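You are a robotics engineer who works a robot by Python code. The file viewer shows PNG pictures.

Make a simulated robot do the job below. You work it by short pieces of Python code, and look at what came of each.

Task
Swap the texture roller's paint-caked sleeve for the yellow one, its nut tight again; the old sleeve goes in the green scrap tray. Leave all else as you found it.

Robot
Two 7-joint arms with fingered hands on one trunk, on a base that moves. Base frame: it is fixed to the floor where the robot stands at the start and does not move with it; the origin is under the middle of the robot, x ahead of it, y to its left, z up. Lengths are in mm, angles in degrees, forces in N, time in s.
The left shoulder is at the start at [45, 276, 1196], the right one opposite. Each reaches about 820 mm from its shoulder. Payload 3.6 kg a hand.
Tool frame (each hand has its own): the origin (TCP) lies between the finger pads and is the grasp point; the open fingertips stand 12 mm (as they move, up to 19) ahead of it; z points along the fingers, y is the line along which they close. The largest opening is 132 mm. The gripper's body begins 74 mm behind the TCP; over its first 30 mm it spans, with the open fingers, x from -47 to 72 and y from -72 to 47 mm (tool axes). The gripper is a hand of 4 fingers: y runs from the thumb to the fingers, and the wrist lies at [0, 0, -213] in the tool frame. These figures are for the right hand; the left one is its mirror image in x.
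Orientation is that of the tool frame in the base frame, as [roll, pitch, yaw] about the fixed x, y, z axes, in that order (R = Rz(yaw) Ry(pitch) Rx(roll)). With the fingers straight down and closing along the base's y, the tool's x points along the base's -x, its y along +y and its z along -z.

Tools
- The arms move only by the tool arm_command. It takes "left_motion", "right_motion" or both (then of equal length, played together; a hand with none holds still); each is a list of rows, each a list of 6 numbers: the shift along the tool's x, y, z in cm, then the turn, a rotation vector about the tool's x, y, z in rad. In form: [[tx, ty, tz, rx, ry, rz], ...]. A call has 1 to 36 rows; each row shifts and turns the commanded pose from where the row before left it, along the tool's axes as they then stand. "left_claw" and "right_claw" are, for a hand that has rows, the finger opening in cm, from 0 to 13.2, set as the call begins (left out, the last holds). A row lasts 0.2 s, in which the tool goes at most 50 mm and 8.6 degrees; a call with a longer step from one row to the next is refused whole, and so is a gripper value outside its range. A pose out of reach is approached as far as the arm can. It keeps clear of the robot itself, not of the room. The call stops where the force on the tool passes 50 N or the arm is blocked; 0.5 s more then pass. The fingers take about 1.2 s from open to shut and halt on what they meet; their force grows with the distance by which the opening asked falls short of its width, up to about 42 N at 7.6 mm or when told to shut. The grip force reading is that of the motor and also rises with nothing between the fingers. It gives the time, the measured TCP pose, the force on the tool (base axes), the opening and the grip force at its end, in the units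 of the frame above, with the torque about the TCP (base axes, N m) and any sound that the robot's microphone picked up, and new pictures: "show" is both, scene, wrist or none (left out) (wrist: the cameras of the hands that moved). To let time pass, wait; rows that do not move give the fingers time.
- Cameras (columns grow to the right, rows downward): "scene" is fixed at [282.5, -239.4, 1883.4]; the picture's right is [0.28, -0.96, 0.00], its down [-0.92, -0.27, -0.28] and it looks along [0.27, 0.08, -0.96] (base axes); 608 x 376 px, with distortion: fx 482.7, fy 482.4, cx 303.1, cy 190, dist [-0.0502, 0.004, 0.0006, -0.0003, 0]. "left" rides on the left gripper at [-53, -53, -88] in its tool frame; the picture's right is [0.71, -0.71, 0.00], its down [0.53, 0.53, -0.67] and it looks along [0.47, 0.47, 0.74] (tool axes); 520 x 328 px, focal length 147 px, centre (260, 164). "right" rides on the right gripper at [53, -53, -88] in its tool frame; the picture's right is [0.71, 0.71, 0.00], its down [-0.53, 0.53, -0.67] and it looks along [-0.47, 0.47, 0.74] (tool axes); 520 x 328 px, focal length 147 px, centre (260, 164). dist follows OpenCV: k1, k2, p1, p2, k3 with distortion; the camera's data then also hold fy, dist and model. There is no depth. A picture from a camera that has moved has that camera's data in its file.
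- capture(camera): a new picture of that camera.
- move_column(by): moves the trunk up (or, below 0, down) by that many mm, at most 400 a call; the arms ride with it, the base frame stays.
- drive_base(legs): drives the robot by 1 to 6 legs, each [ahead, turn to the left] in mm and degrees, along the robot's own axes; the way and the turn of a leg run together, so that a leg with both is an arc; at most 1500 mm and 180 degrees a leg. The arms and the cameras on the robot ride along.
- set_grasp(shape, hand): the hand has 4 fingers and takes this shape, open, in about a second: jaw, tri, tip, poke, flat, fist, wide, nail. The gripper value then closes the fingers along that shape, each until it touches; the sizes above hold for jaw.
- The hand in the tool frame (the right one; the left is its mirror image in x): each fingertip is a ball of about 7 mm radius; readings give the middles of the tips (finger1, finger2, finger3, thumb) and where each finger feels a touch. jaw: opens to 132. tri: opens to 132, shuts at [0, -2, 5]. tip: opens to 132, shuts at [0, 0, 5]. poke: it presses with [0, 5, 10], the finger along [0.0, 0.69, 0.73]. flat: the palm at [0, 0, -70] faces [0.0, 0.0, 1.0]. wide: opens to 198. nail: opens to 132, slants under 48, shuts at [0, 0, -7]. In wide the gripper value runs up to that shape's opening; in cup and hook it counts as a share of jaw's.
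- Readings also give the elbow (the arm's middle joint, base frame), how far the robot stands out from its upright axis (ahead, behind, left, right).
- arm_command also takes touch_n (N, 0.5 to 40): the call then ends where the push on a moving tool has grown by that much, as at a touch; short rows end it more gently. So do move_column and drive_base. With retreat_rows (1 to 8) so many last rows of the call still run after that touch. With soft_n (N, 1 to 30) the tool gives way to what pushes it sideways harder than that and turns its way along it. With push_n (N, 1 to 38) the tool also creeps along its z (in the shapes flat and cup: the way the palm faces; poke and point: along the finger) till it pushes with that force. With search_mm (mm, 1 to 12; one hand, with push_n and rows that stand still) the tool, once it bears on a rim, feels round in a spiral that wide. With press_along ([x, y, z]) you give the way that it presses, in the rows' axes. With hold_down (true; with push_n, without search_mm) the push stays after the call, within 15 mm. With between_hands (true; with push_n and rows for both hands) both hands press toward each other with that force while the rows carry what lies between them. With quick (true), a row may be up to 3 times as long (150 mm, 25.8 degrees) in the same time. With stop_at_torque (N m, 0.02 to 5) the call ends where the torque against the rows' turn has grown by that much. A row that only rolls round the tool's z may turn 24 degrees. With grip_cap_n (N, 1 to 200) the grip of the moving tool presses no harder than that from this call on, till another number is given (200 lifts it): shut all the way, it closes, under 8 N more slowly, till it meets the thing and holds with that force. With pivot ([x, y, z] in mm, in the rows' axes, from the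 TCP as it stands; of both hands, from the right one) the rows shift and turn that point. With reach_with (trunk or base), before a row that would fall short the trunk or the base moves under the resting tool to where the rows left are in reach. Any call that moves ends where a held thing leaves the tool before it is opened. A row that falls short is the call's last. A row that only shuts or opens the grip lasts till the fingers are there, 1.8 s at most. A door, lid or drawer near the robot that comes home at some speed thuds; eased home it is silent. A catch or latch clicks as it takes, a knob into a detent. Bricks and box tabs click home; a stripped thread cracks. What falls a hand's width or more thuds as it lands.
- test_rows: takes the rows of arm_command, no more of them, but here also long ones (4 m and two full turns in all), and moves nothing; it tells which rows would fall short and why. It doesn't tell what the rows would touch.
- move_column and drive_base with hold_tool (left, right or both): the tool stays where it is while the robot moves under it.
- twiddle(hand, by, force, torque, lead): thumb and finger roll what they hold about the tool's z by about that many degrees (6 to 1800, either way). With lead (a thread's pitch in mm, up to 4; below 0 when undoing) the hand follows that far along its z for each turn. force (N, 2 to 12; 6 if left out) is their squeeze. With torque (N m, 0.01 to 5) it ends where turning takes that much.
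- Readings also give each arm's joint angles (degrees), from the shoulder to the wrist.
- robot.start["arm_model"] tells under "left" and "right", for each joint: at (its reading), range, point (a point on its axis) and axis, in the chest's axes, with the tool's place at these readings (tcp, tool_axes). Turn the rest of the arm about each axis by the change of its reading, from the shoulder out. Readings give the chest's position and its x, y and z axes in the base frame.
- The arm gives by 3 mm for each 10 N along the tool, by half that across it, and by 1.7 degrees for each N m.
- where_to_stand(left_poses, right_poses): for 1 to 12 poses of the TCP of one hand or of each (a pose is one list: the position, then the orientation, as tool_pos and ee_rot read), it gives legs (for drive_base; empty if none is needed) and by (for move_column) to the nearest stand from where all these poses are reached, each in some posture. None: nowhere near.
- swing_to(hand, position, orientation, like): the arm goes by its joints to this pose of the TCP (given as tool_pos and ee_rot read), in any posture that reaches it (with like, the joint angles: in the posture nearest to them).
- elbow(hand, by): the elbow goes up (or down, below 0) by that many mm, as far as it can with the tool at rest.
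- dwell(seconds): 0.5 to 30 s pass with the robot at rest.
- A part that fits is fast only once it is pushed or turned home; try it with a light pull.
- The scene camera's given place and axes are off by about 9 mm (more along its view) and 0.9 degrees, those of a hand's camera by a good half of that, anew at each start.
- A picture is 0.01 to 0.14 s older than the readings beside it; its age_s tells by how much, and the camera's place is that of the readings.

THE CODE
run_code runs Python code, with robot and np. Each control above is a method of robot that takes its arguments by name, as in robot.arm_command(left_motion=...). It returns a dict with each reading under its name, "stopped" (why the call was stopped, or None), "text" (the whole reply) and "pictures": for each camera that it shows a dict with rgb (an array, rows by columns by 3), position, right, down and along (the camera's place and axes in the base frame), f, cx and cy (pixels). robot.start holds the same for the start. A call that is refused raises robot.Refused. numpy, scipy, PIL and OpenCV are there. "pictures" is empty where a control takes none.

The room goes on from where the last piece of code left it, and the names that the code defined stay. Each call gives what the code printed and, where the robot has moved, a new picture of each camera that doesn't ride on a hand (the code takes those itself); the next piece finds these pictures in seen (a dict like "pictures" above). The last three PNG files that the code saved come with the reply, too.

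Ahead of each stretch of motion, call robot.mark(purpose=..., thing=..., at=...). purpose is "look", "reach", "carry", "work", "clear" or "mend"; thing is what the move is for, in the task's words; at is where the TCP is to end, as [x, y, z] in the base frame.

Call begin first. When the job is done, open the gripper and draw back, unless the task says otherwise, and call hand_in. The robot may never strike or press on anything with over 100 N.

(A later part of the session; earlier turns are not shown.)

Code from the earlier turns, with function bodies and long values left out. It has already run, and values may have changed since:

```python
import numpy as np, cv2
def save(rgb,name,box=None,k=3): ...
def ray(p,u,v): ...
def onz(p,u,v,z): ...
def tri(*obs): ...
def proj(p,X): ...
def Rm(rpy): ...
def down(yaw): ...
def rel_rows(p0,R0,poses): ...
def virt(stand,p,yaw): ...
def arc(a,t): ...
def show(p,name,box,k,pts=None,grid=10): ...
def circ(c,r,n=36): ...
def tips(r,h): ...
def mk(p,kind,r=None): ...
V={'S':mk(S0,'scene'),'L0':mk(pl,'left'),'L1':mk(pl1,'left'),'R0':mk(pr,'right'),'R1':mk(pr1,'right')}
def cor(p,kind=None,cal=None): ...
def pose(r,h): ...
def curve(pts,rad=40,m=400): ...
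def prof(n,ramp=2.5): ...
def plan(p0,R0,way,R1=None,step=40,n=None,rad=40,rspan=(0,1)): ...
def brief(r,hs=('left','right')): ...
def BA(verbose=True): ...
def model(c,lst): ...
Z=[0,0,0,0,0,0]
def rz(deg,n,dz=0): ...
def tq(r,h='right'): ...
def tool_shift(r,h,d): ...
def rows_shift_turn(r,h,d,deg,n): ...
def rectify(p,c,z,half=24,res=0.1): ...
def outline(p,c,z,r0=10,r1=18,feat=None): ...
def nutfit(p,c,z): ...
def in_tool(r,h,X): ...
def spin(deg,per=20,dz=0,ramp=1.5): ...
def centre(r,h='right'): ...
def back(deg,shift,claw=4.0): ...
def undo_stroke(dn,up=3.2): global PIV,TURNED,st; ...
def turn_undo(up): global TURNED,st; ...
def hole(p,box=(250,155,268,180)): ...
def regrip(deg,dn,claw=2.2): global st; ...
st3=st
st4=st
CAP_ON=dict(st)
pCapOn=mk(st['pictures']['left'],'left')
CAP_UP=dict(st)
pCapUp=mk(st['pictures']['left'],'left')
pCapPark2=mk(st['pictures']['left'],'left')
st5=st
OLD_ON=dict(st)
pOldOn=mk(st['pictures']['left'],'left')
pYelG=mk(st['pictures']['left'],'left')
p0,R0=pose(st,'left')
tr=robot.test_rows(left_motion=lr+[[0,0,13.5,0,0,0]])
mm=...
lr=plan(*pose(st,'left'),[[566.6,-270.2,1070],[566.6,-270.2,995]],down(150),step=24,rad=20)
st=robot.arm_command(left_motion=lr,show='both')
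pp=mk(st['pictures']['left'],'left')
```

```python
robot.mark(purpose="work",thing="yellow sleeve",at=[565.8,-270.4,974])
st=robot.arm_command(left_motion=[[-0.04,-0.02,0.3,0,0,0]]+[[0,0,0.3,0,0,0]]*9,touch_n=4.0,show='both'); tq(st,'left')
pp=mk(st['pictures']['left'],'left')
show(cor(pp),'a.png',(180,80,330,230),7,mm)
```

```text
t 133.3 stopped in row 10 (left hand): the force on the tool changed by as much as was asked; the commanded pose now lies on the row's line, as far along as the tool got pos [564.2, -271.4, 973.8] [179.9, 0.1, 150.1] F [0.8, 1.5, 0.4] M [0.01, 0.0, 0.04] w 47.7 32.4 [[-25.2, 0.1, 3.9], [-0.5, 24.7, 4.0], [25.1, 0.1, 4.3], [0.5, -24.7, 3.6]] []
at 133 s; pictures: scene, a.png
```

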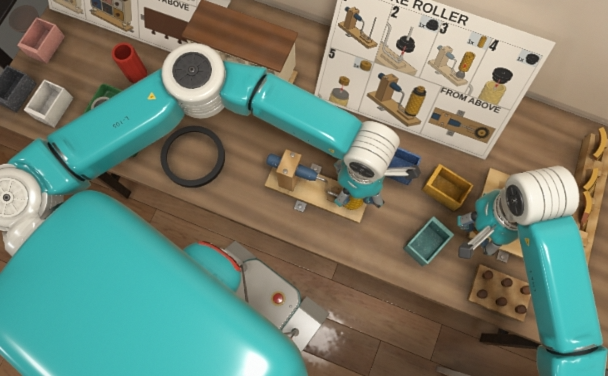

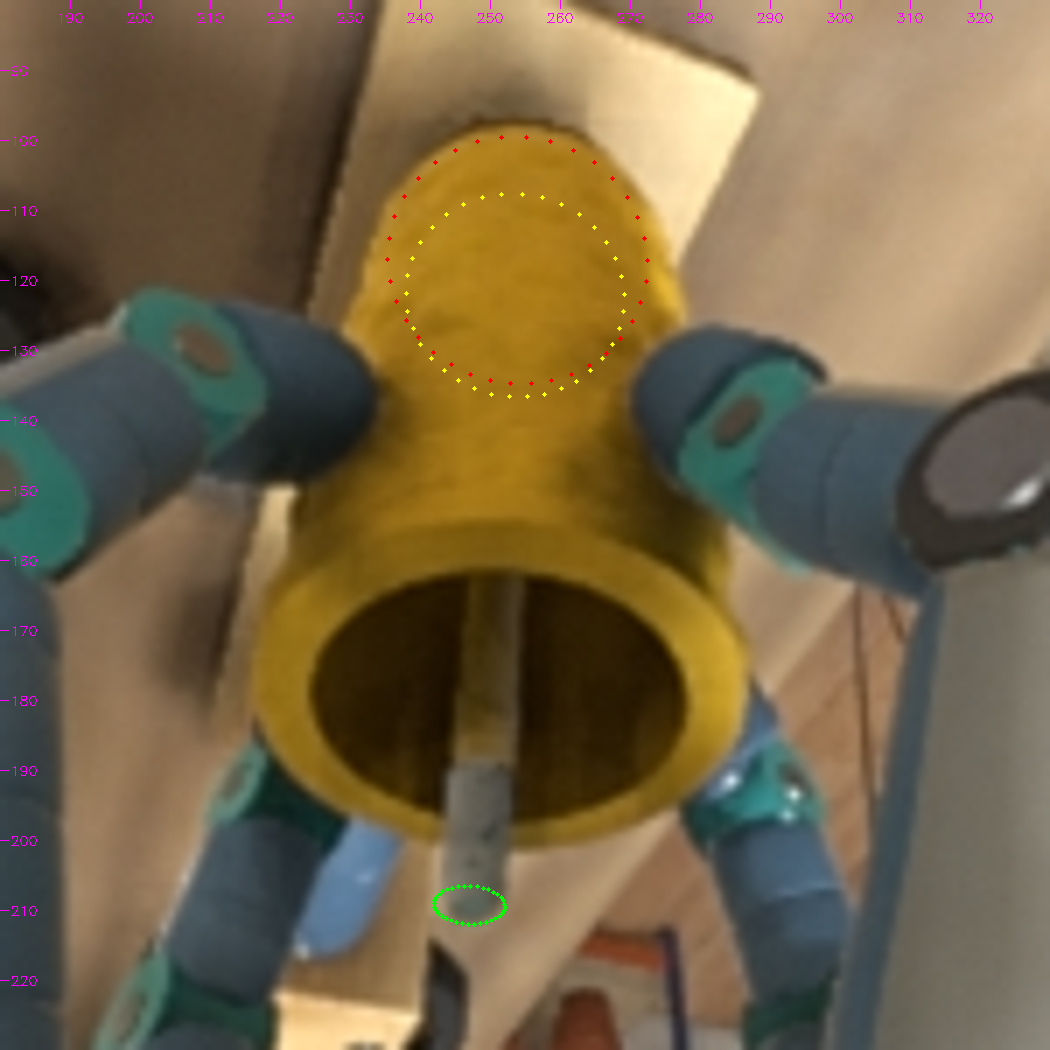

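```python
st=robot.arm_command(left_motion=[[0,0,0.12,0,0,0]]*3+[Z,Z],touch_n=14); tq(st,'left'); print(st.get('left_mean force'))
```

```text
t 134.8 None pos [564.8, -270.5, 971.8] [180.0, 0.2, 150.1] F [-1.5, 0.2, 7.7] M [0.0, 0.0, 0.02] w 47.7 33.9 [[-24.9, -0.4, 4.5], [0.2, 25.0, 4.0], [25.2, 0.2, 3.7], [0.2, -24.8, 4.4]] []
[-0.31, 0.56, 8.26]
at 135 s; pictures: scene
```

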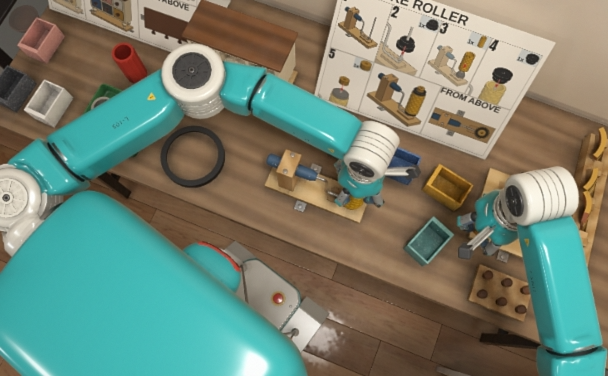

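```python
robot.mark(purpose="clear",thing="yellow sleeve",at=[565.5,-270.4,1045])
st=robot.arm_command(left_motion=[[0,0,-0.25,0,0,0],Z,Z,Z],left_claw=6.8,show='wrist'); tq(st,'left')
pYelOn=mk(st['pictures']['left'],'left'); show(cor(pYelOn),'a.png',(180,80,330,230),6,model([565.8,-270.4],[(1013.5,3,(0,255,0)),(990.5,24.5,(255,0,0)),(990.5,18.6,(255,0,0))]))
p0,R0=pose(st,'left')
robot.mark(purpose="reach",thing="roller's upper end cap",at=[682,-207,864])
lr=plan(p0,R0,[[565.6,-270.4,1056],[681.8,-207,1056],[681.8,-207,888]],down(150),rad=[28,45],step=36)
st=robot.arm_command(left_motion=lr,show='both'); tq(st,'left')
pp=mk(st['pictures']['left'],'left')
CAPP=onz(cor(pCapPark2),251.8,164.4,863.6); print(CAPP)
show(cor(pp),'b.png',(190,70,330,210),8,model(CAPP,[(863.6,23,(255,0,0)),(863.6,3.2,(0,255,0))]))
```

```text
t 136.1 None pos [565.5, -270.3, 971.3] [179.9, 0.1, 150.1] F [-0.2, -0.2, -0.9] M [-0.02, 0.06, -0.03] w 66.9 0.0 None []
t 139.2 None pos [682.8, -206.7, 889.8] [179.9, -0.2, 150.1] F [-0.4, 0.0, -0.6] M [0.02, -0.01, -0.01] w 67.4 0.0 None []
[ 683.2 -206.4  863.6]
at 139 s; pictures: scene, a.png, b.png
```

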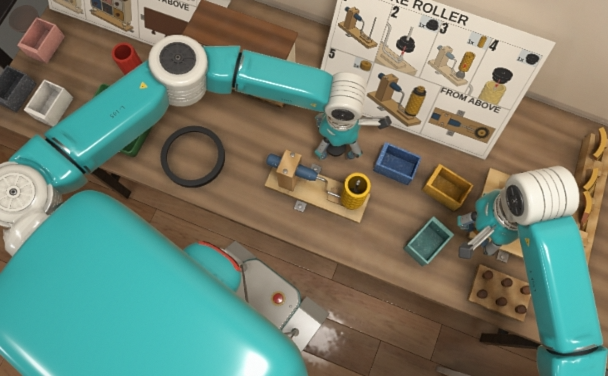

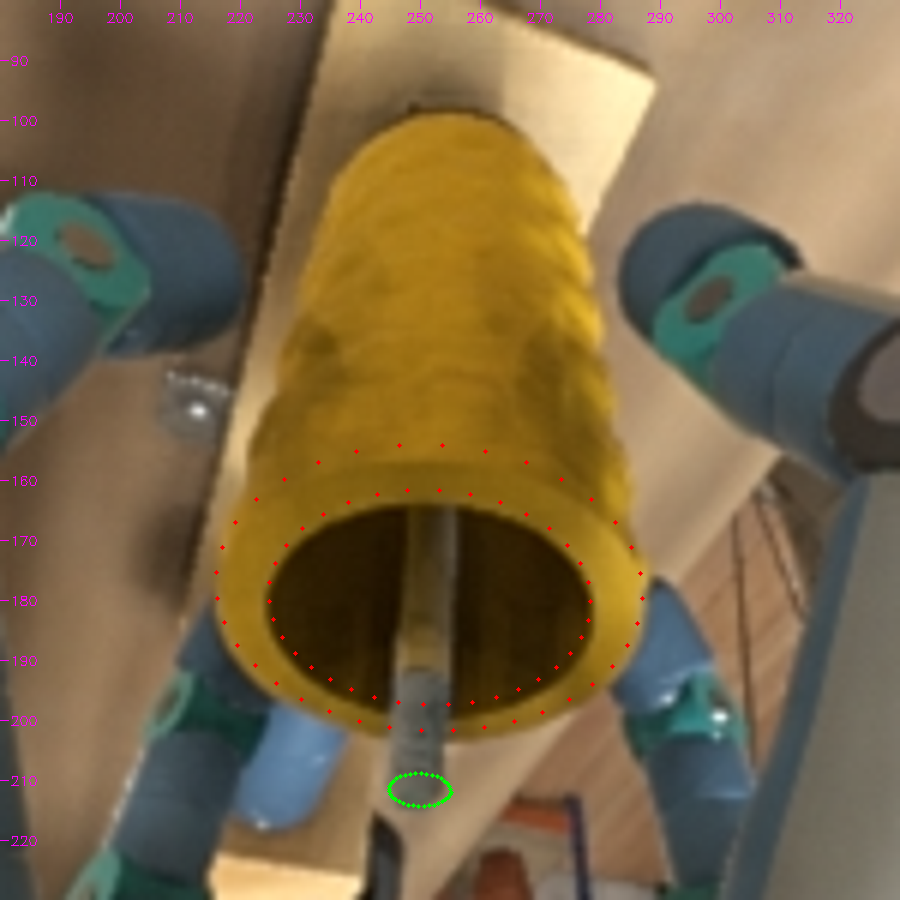

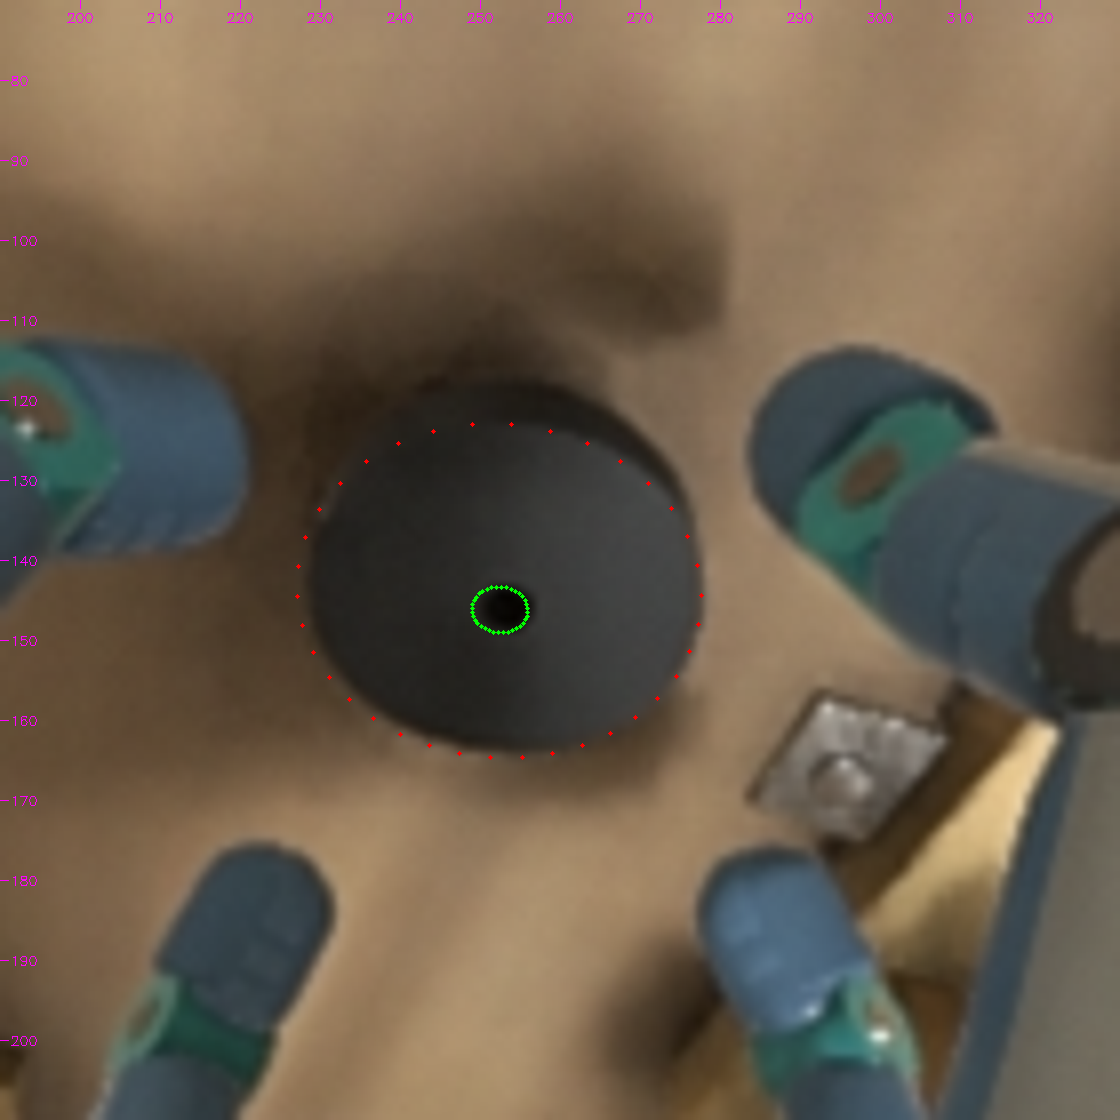

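```python
lr=plan(*pose(st,'left'),[[682.2,-206.6,863.6]],down(150),step=12)
st=robot.arm_command(left_motion=lr,left_claw=5.6); tq(st,'left')
st=robot.arm_command(left_motion=[Z,Z,Z],left_claw=3.75,show='wrist'); tq(st,'left'); print(st['left_fingertips'],st.get('left_mean force'))
pp=mk(st['pictures']['left'],'left'); show(cor(pp),'a.png',(190,90,330,210),7)
t=st['left_touch']
if t and all(x is not None and 1<x[2]<8 for x in t):
    p0,R0=pose(st,'left')
    robot.mark(purpose="carry",thing="roller's upper end cap",at=[565.6,-270.3,1002.5])
    lr=plan(p0,R0,[[p0[0],p0[1],1078],[565.6,-270.3,1078],[565.6,-270.3,1056]],down(149.7),rad=[45,18],step=36)
    st=robot.arm_command(left_motion=lr,show='wrist'); tq(st,'left')
    pp=mk(st['pictures']['left'],'left'); show(cor(pp),'b.png',(210,90,300,190),10,model([565.8,-270.4],[(1013.5,3,(0,255,0)),(990.5,24.5,(255,0,0)),(990.5,18.6,(255,0,0))]))
    show(cor(pCapUp),'c.png',(210,90,300,190),10,model([565.8,-270.4],[(1013.5,3,(0,255,0)),(990.5,24.5,(255,0,0)),(990.5,18.6,(255,0,0))]))
```

```text
t 140.5 None pos [679.9, -208.5, 862.1] [179.9, -0.2, 150.1] F [0.1, 0.1, 0.6] M [0.01, -0.03, -0.03] w 56.6 0.0 None []
t 142.2 None pos [680.3, -208.5, 862.1] [179.9, -0.2, 150.1] F [-0.5, -0.9, 0.0] M [0.02, 0.01, 0.03] w 42.2 26.5 [[-22.6, 0.2, 3.9], [-0.2, 23.4, 3.6], [21.4, -0.3, 3.6], [-0.3, -22.3, 4.3]] []
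[[-25.6, -0.3, 4.6], [0.0, 25.7, 3.6], [26.5, 0.2, 3.9], [0.5, -25.0, 4.7]] [0.09, 0.12, 0.04]
t 145.1 None pos [564.8, -267.3, 1056.1] [-179.9, 0.1, 149.8] F [0.1, -0.2, 0.4] M [-0.02, -0.02, -0.01] w 42.3 26.8 [[-21.2, -0.5, 3.9], [-0.3, 23.6, 4.4], [22.4, 0.3, 3.7], [0.1, -22.0, 4.0]] []
at 145 s; pictures: scene, a.png, b.png, c.png
```

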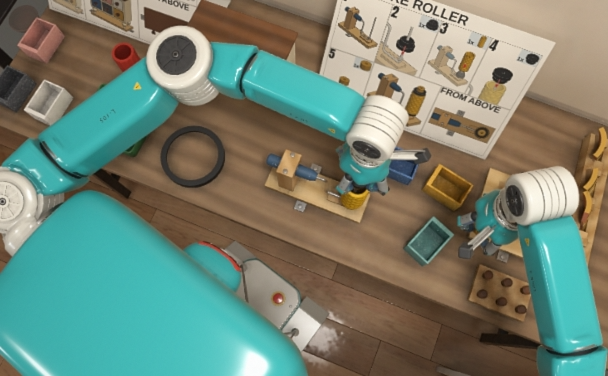

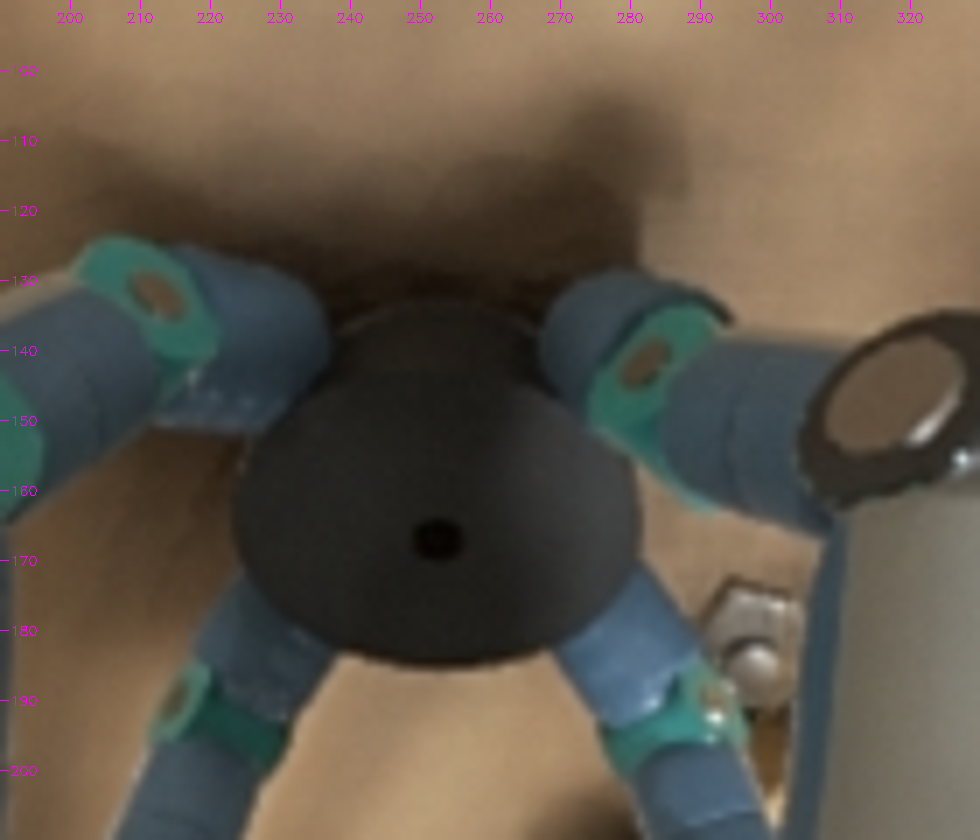

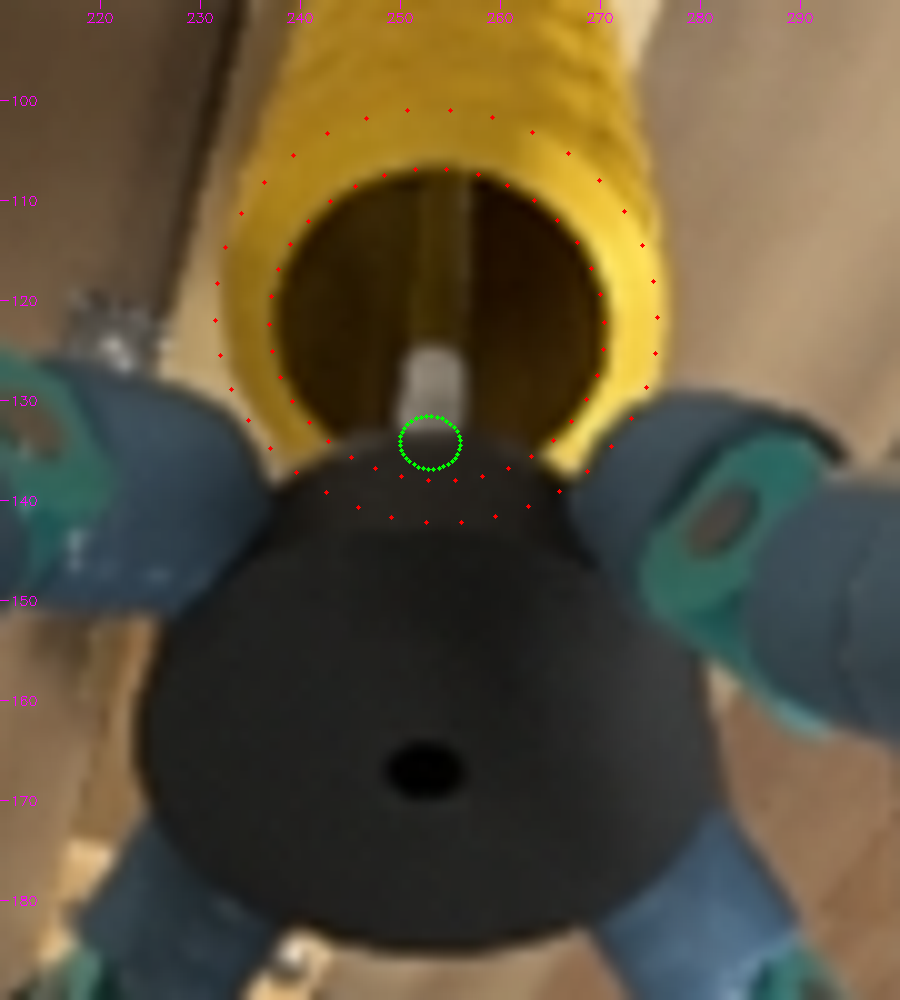

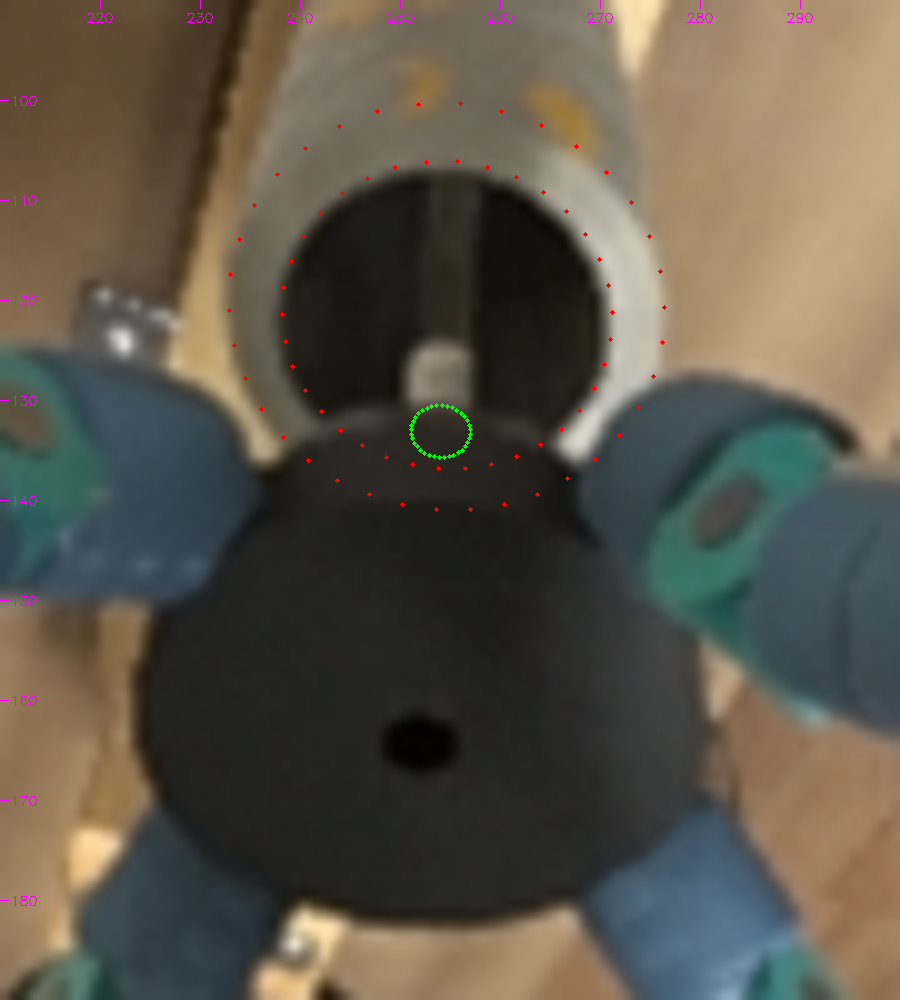

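```python
robot.mark(purpose="work",thing="roller's upper end cap",at=[565.7,-271.2,1001])
lr=plan(*pose(st,'left'),[[565.7,-271.0,1042]],down(149.7),step=7)
st=robot.arm_command(left_motion=lr,show='wrist'); tq(st,'left')
pp=mk(st['pictures']['left'],'left'); show(cor(pp),'a.png',(210,90,300,190),10,model([565.8,-270.4],[(1013.5,3,(0,255,0)),(990.5,24.5,(255,0,0)),(990.5,18.6,(255,0,0))]))
```

```text
t 146.4 None pos [568.2, -272.6, 1042.0] [-179.9, 0.1, 149.8] F [-0.3, 0.4, 0.3] M [0.01, 0.03, 0.0] w 42.3 26.6 [[-22.4, -0.5, 3.9], [0.2, 22.8, 4.1], [22.2, -0.4, 4.3], [-0.3, -22.4, 4.3]] []
at 146 s; pictures: scene, a.png
```

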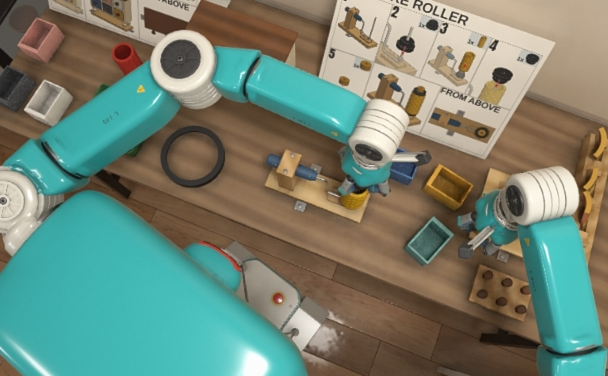

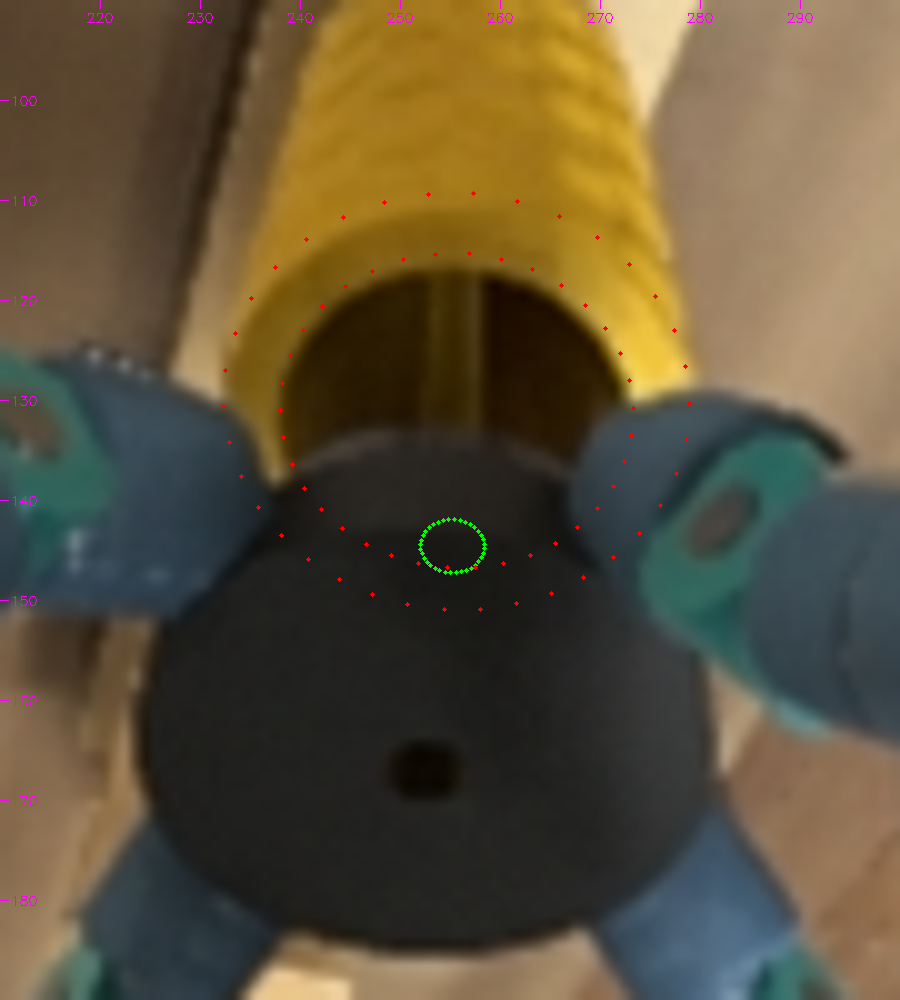

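```python
d=tool_shift(st,'left',[-2.2,2.4,-2.0])/10
rows=[[d[0]/2,d[1]/2,d[2]/2,0,0,0]]*2+[Z]+[[0,0,0.15,0,0,0]]*4+[[0,0,0.3,0,0,0]]*13
st=robot.arm_command(left_motion=[[float(x) for x in r] for r in rows],touch_n=3.5,show='wrist'); tq(st,'left')
pp=mk(st['pictures']['left'],'left'); show(cor(pp),'a.png',(210,90,300,190),10,model([565.8,-270.4],[(1013.5,3,(0,255,0)),(990.5,24.5,(255,0,0)),(990.5,18.6,(255,0,0))]))
```

```text
t 148.7 stopped in row 9 (left hand): the force on the tool changed by as much as was asked; the commanded pose now lies on the row's line, as far along as the tool got pos [562.8, -269.2, 1034.3] [-179.9, 0.2, 149.8] F [0.6, -1.0, 0.6] M [-0.02, -0.01, -0.01] w 42.6 27.0 [[-22.3, -0.5, 3.1], [-0.5, 23.2, 3.7], [21.7, 0.5, 4.2], [-0.2, -22.5, 3.9]] []
at 149 s; pictures: scene, a.png
```

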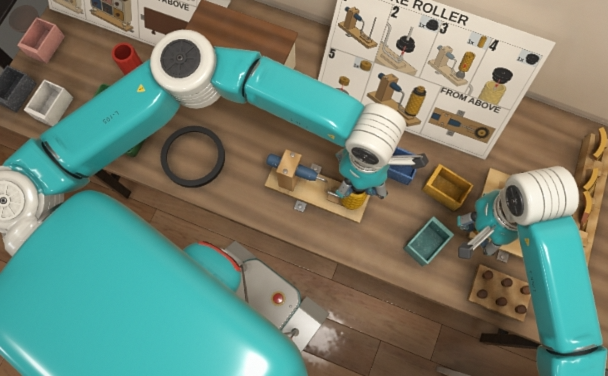

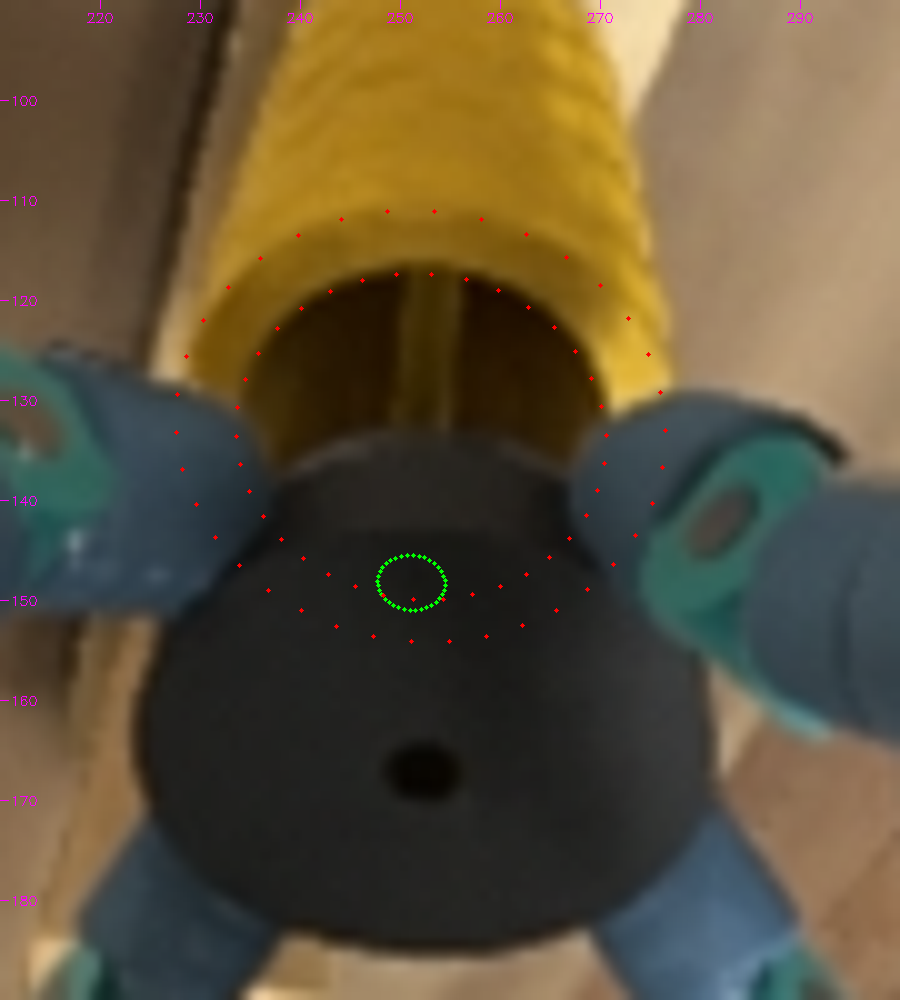

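```python
def cam_tool(p):
    sx=-1 if p['kind']=='left' else 1
    if p['kind']=='left': r_=np.array([1,-1,0])/2**.5
    else: r_=np.array([1,1,0])/2**.5
    return r_
np.set_printoptions(precision=2)
def campos_in_tool(r,h,p): return in_tool(r,h,p['position'])
for r_,p_ in [(st,pp),(CAP_UP,pCapUp),(CAP_ON,pCapOn),(st5,V['L5']),(st4,V['L4']),(st3,V['L3']),(OLD_ON,pOldOn)]:
    R_=pose(r_,'left')[1]
    print(campos_in_tool(r_,'left',p_),R_.inv().apply(p_['along']),R_.inv().apply(p_['right']))
# where are ring and cap in the tool frame, by the picture alone
def toolcam(p,r,h):
    q=cor(p); p0,R0=pose(r,h); o=dict(q)
    o['position']=R0.inv().apply(q['position']-p0)
    for k in ('right','down','along'): o[k]=R0.inv().apply(q[k])
    return o
TC=toolcam(pp,st,'left')
print('cap hole',[onz(TC,252.3,167.1,z) for z in (-1,-2,-3)])
TC0=toolcam(pCapOn,CAP_ON,'left')
print('cap hole then',[onz(TC0,251.8,164.3,z) for z in (1,0,-1)],'rod top then',[onz(TC0,251.2,172.8,z) for z in (-9,-10,-11)])
print('ring near edge',[onz(TC,253.1,116.1,z) for z in (43,44,45)])
print('ring near edge L5 (TCP 1003.7)',[onz(toolcam(V['L5'],st5,'left'),254.8,133.3,z) for z in (12,13,14)],[onz(toolcam(V['L5'],st5,'left'),254.8,168.7,z) for z in (12,13,14)])
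np.set_printoptions(precision=1)
```

```text
[-55.22 -52.77 -86.42] [0.47 0.47 0.75] [ 0.71 -0.71 -0.  ]
[-54.12 -54.3  -88.08] [0.47 0.47 0.74] [ 0.71 -0.71  0.  ]
[-54.78 -53.79 -85.88] [0.47 0.47 0.74] [ 0.71 -0.71  0.  ]
[-54.22 -54.62 -86.7 ] [0.47 0.47 0.74] [ 0.71 -0.71 -0.  ]
[-53.63 -53.67 -86.78] [0.47 0.47 0.74] [ 0.71 -0.71  0.  ]
[-53.94 -53.15 -86.83] [0.47 0.47 0.74] [ 0.71 -0.71  0.  ]
[-53.71 -52.47 -86.2 ] [0.47 0.47 0.74] [ 0.71 -0.71  0.  ]
cap hole [array([-0.11,  1.07, -1.  ]), array([-0.72,  0.36, -2.  ]), array([-1.33, -0.34, -3.  ])]
cap hole then [array([-0.92, -0.52,  1.  ]), array([-1.51, -1.21,  0.  ]), array([-2.09, -1.9 , -1.  ])] rod top then [array([-1.32, -0.9 , -9.  ]), array([ -1.98,  -1.67, -10.  ]), array([ -2.63,  -2.45, -11.  ])]
ring near edge [array([-16.18, -14.84,  43.  ]), array([-15.9, -14.5,  44. ]), array([-15.62, -14.16,  45.  ])]
ring near edge L5 (TCP 1003.7) [array([-13.46, -18.11,  12.  ]), array([-13.08, -17.67,  13.  ]), array([-12.7 , -17.23,  14.  ])] [array([12.11,  8.8 , 12.  ]), array([12.75,  9.51, 13.  ]), array([13.39, 10.22, 14.  ])]
at 149 s; pictures: none, as the robot has not moved
```

```python
st=robot.arm_command(left_motion=[[-0.15,-0.12,-0.03,0,0,0]]); tq(st,'left')
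st=robot.arm_command(left_motion=[Z]*16,push_n=8,search_mm=4,show='wrist'); tq(st,'left'); print(st['text'].split('chest axes')[1])
pp=mk(st['pictures']['left'],'left'); show(cor(pp),'a.png',(190,90,330,210),8)
```

```text
t 149.4 None pos [565.0, -271.3, 1035.2] [-179.9, 0.1, 149.8] F [-0.1, 1.4, 1.0] M [0.03, -0.05, -0.01] w 42.6 26.8 [[-22.1, 0.4, 4.6], [-0.3, 23.9, 4.4], [22.2, 0.3, 5.1], [0.3, -21.9, 4.7]] []
t 156.3 stopped in row 16 (left hand): it sank and bears again, or is held from two sides; the commanded pose is now the measured one pos [567.4, -272.0, 1004.3] [178.4, 0.3, 149.4] F [-1.0, 0.0, 2.8] M [-0.03, 0.04, -0.01] w 42.4 27.5 [[-22.2, -0.3, 3.8], [0.0, 22.7, 3.8], [23.5, 0.2, 3.6], [-0.1, -21.8, 4.4]] []
: [[0.9293, -0.3687, -0.0215], [0.3688, 0.9295, 0.0], [0.02, -0.0079, 0.9998]]
stopped in row 16 (left hand): it sank and bears again, or is held from two sides; the commanded pose is now the measured one
at 156 s; pictures: scene, a.png
```

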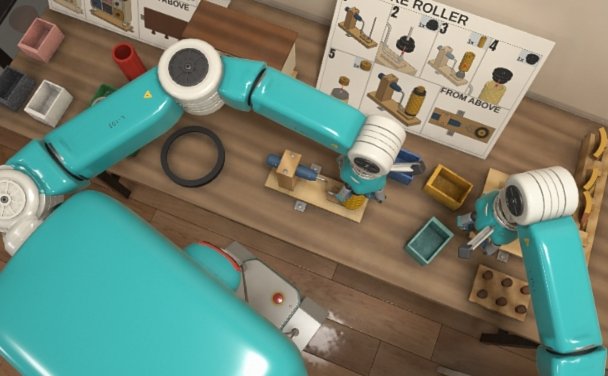

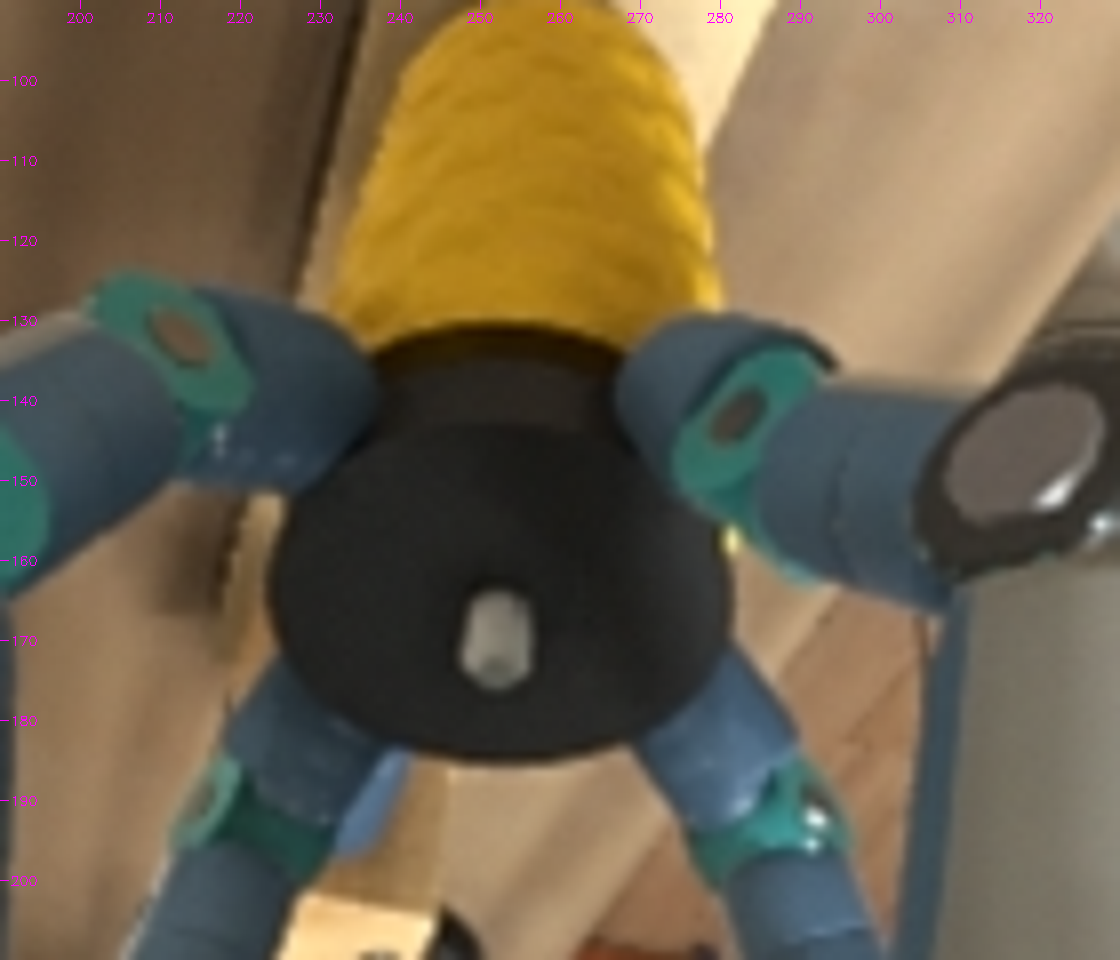

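```python
p0,R0=pose(st,'left')
lr=plan(p0,R0,[[566.2,-270.9,p0[2]-1.5]],down(149.6),n=3)+[[0,0,0.15,0,0,0]]*3+[Z,Z]
st=robot.arm_command(left_motion=lr,touch_n=10,show='wrist'); tq(st,'left'); print(st.get('left_mean force'))
pp=mk(st['pictures']['left'],'left'); show(cor(pp),'a.png',(190,90,330,210),8)
```

```text
t 158.3 stopped in row 7 (left hand): the force on the tool changed by as much as was asked; the commanded pose now lies on the row's line, as far along as the tool got pos [567.0, -271.7, 1004.3] [179.5, 0.3, 149.5] F [-0.6, -0.8, 3.1] M [0.06, -0.05, 0.01] w 42.4 28.7 [[-21.8, 0.0, 3.7], [0.6, 22.8, 5.0], [22.1, 0.0, 4.2], [0.3, -22.1, 4.6]] []
None
at 158 s; pictures: scene, a.png
```

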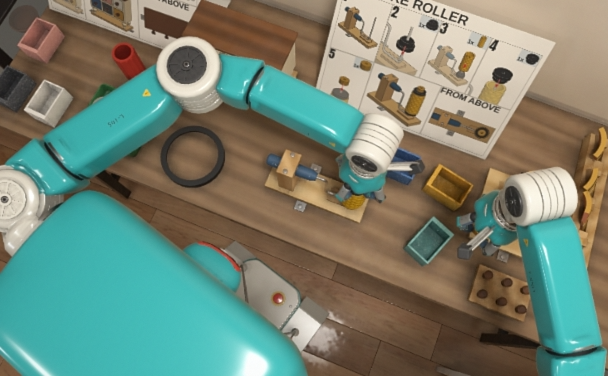

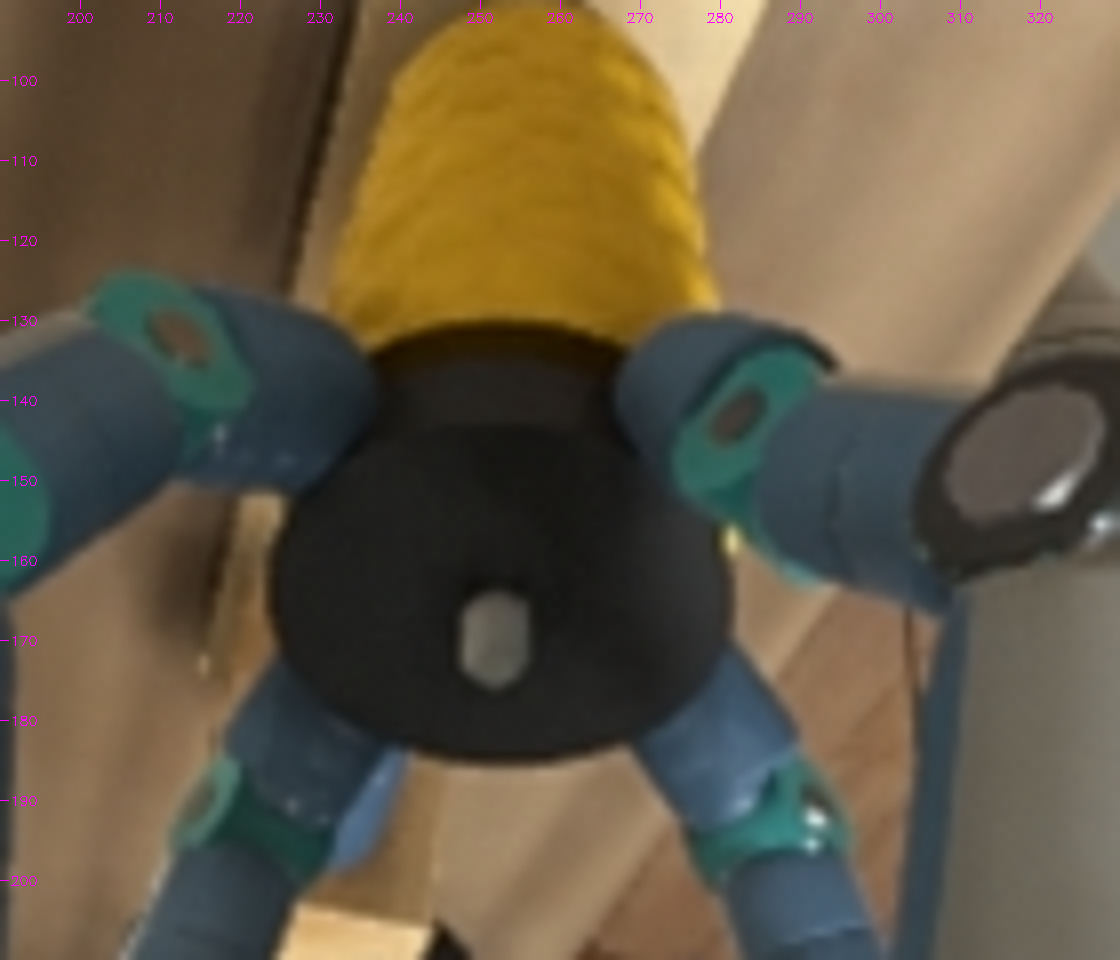

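```python
st=robot.arm_command(left_motion=[Z]*8,push_n=22,show='wrist'); tq(st,'left'); print(st.get('left_mean force')); print(st['text'].split('chest axes')[1])
pp=mk(st['pictures']['left'],'left'); show(cor(pp),'a.png',(190,90,330,210),8)
```

```text
t 160.4 None pos [567.2, -271.6, 1003.8] [179.5, 0.8, 149.4] F [1.1, 1.1, 21.5] M [0.15, -0.03, 0.0] w 42.7 29.8 [[-22.9, -0.9, 5.2], [0.1, 22.5, 6.0], [23.4, -0.1, 4.6], [-0.7, -21.3, 4.0]] []
[-0.08, 0.81, 19.23]
: [[0.9293, -0.3687, -0.0202], [0.3688, 0.9295, -0.0002], [0.0188, -0.0073, 0.9998]]
at 160 s; pictures: scene, a.png
```

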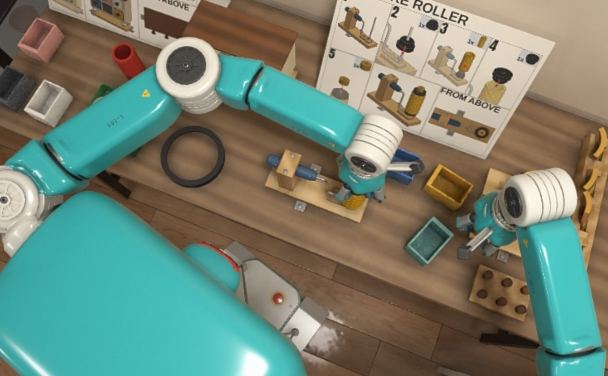

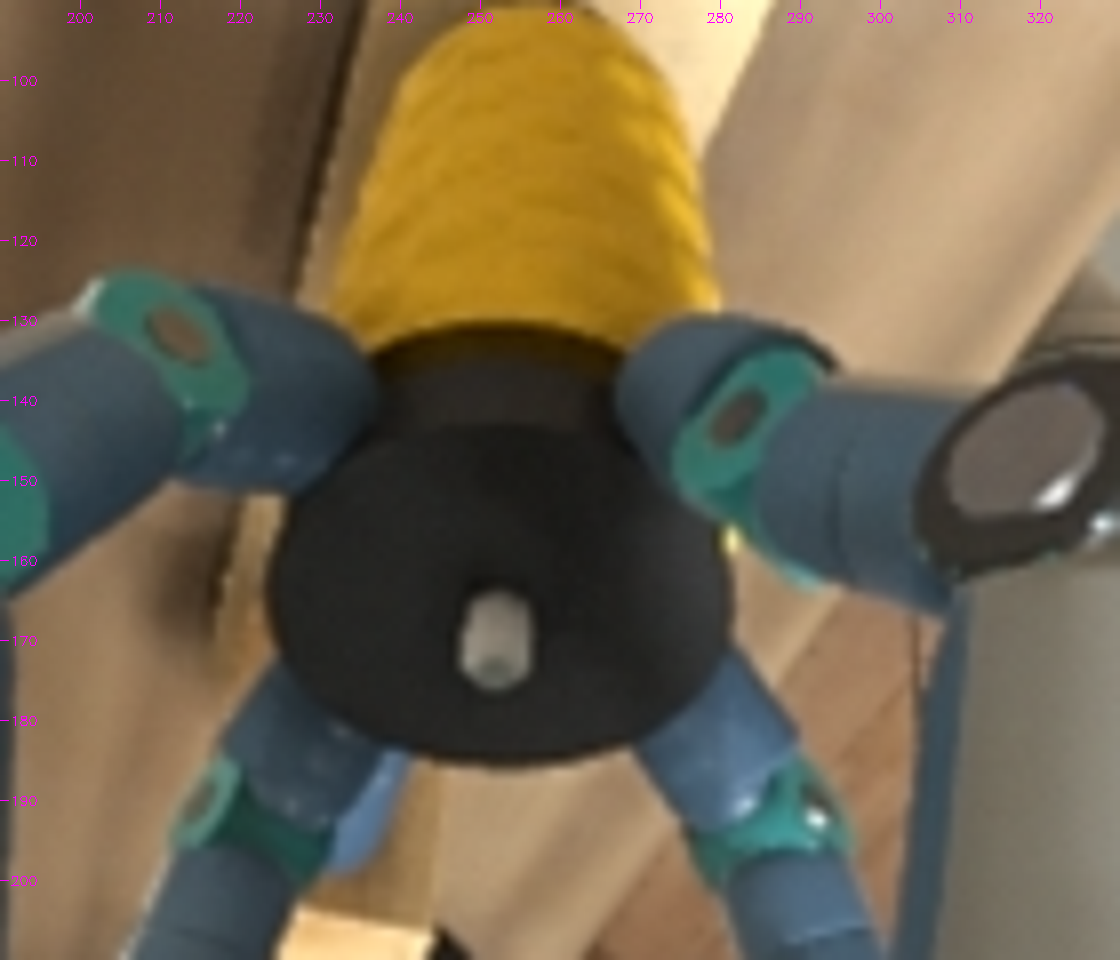

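```python
robot.mark(purpose="clear",thing="roller's upper end cap",at=[566.5,-271,1005])
st=robot.arm_command(left_motion=[[0,0,-0.35,0,0,0],[0,0,-0.3,0,0,0]]); tq(st,'left')
st=robot.arm_command(left_motion=[Z],left_claw=6.2,show='wrist'); tq(st,'left'); print(st['text'].split('chest axes')[1])
pp=mk(st['pictures']['left'],'left'); pCapRel=pp; show(cor(pp),'a.png',(190,90,330,210),9)
show(cor(V['L4']),'b.png',(190,90,330,210),9)
```

```text
t 161.3 None pos [567.1, -271.5, 1004.0] [179.5, 0.8, 149.4] F [1.1, -0.6, 8.3] M [0.08, 0.0, -0.01] w 42.6 29.1 [[-22.4, -0.5, 5.1], [-0.1, 23.1, 4.8], [23.2, -0.3, 4.4], [0.6, -22.6, 4.2]] []
t 163.6 None pos [567.3, -270.7, 1003.4] [179.5, 0.6, 149.5] F [0.2, -0.3, -0.8] M [0.01, 0.02, -0.01] w 61.2 0.1 None []
: [[0.9293, -0.3687, -0.0216], [0.3688, 0.9295, 0.0001], [0.0201, -0.0081, 0.9998]]
at 164 s; pictures: scene, a.png, b.png
```

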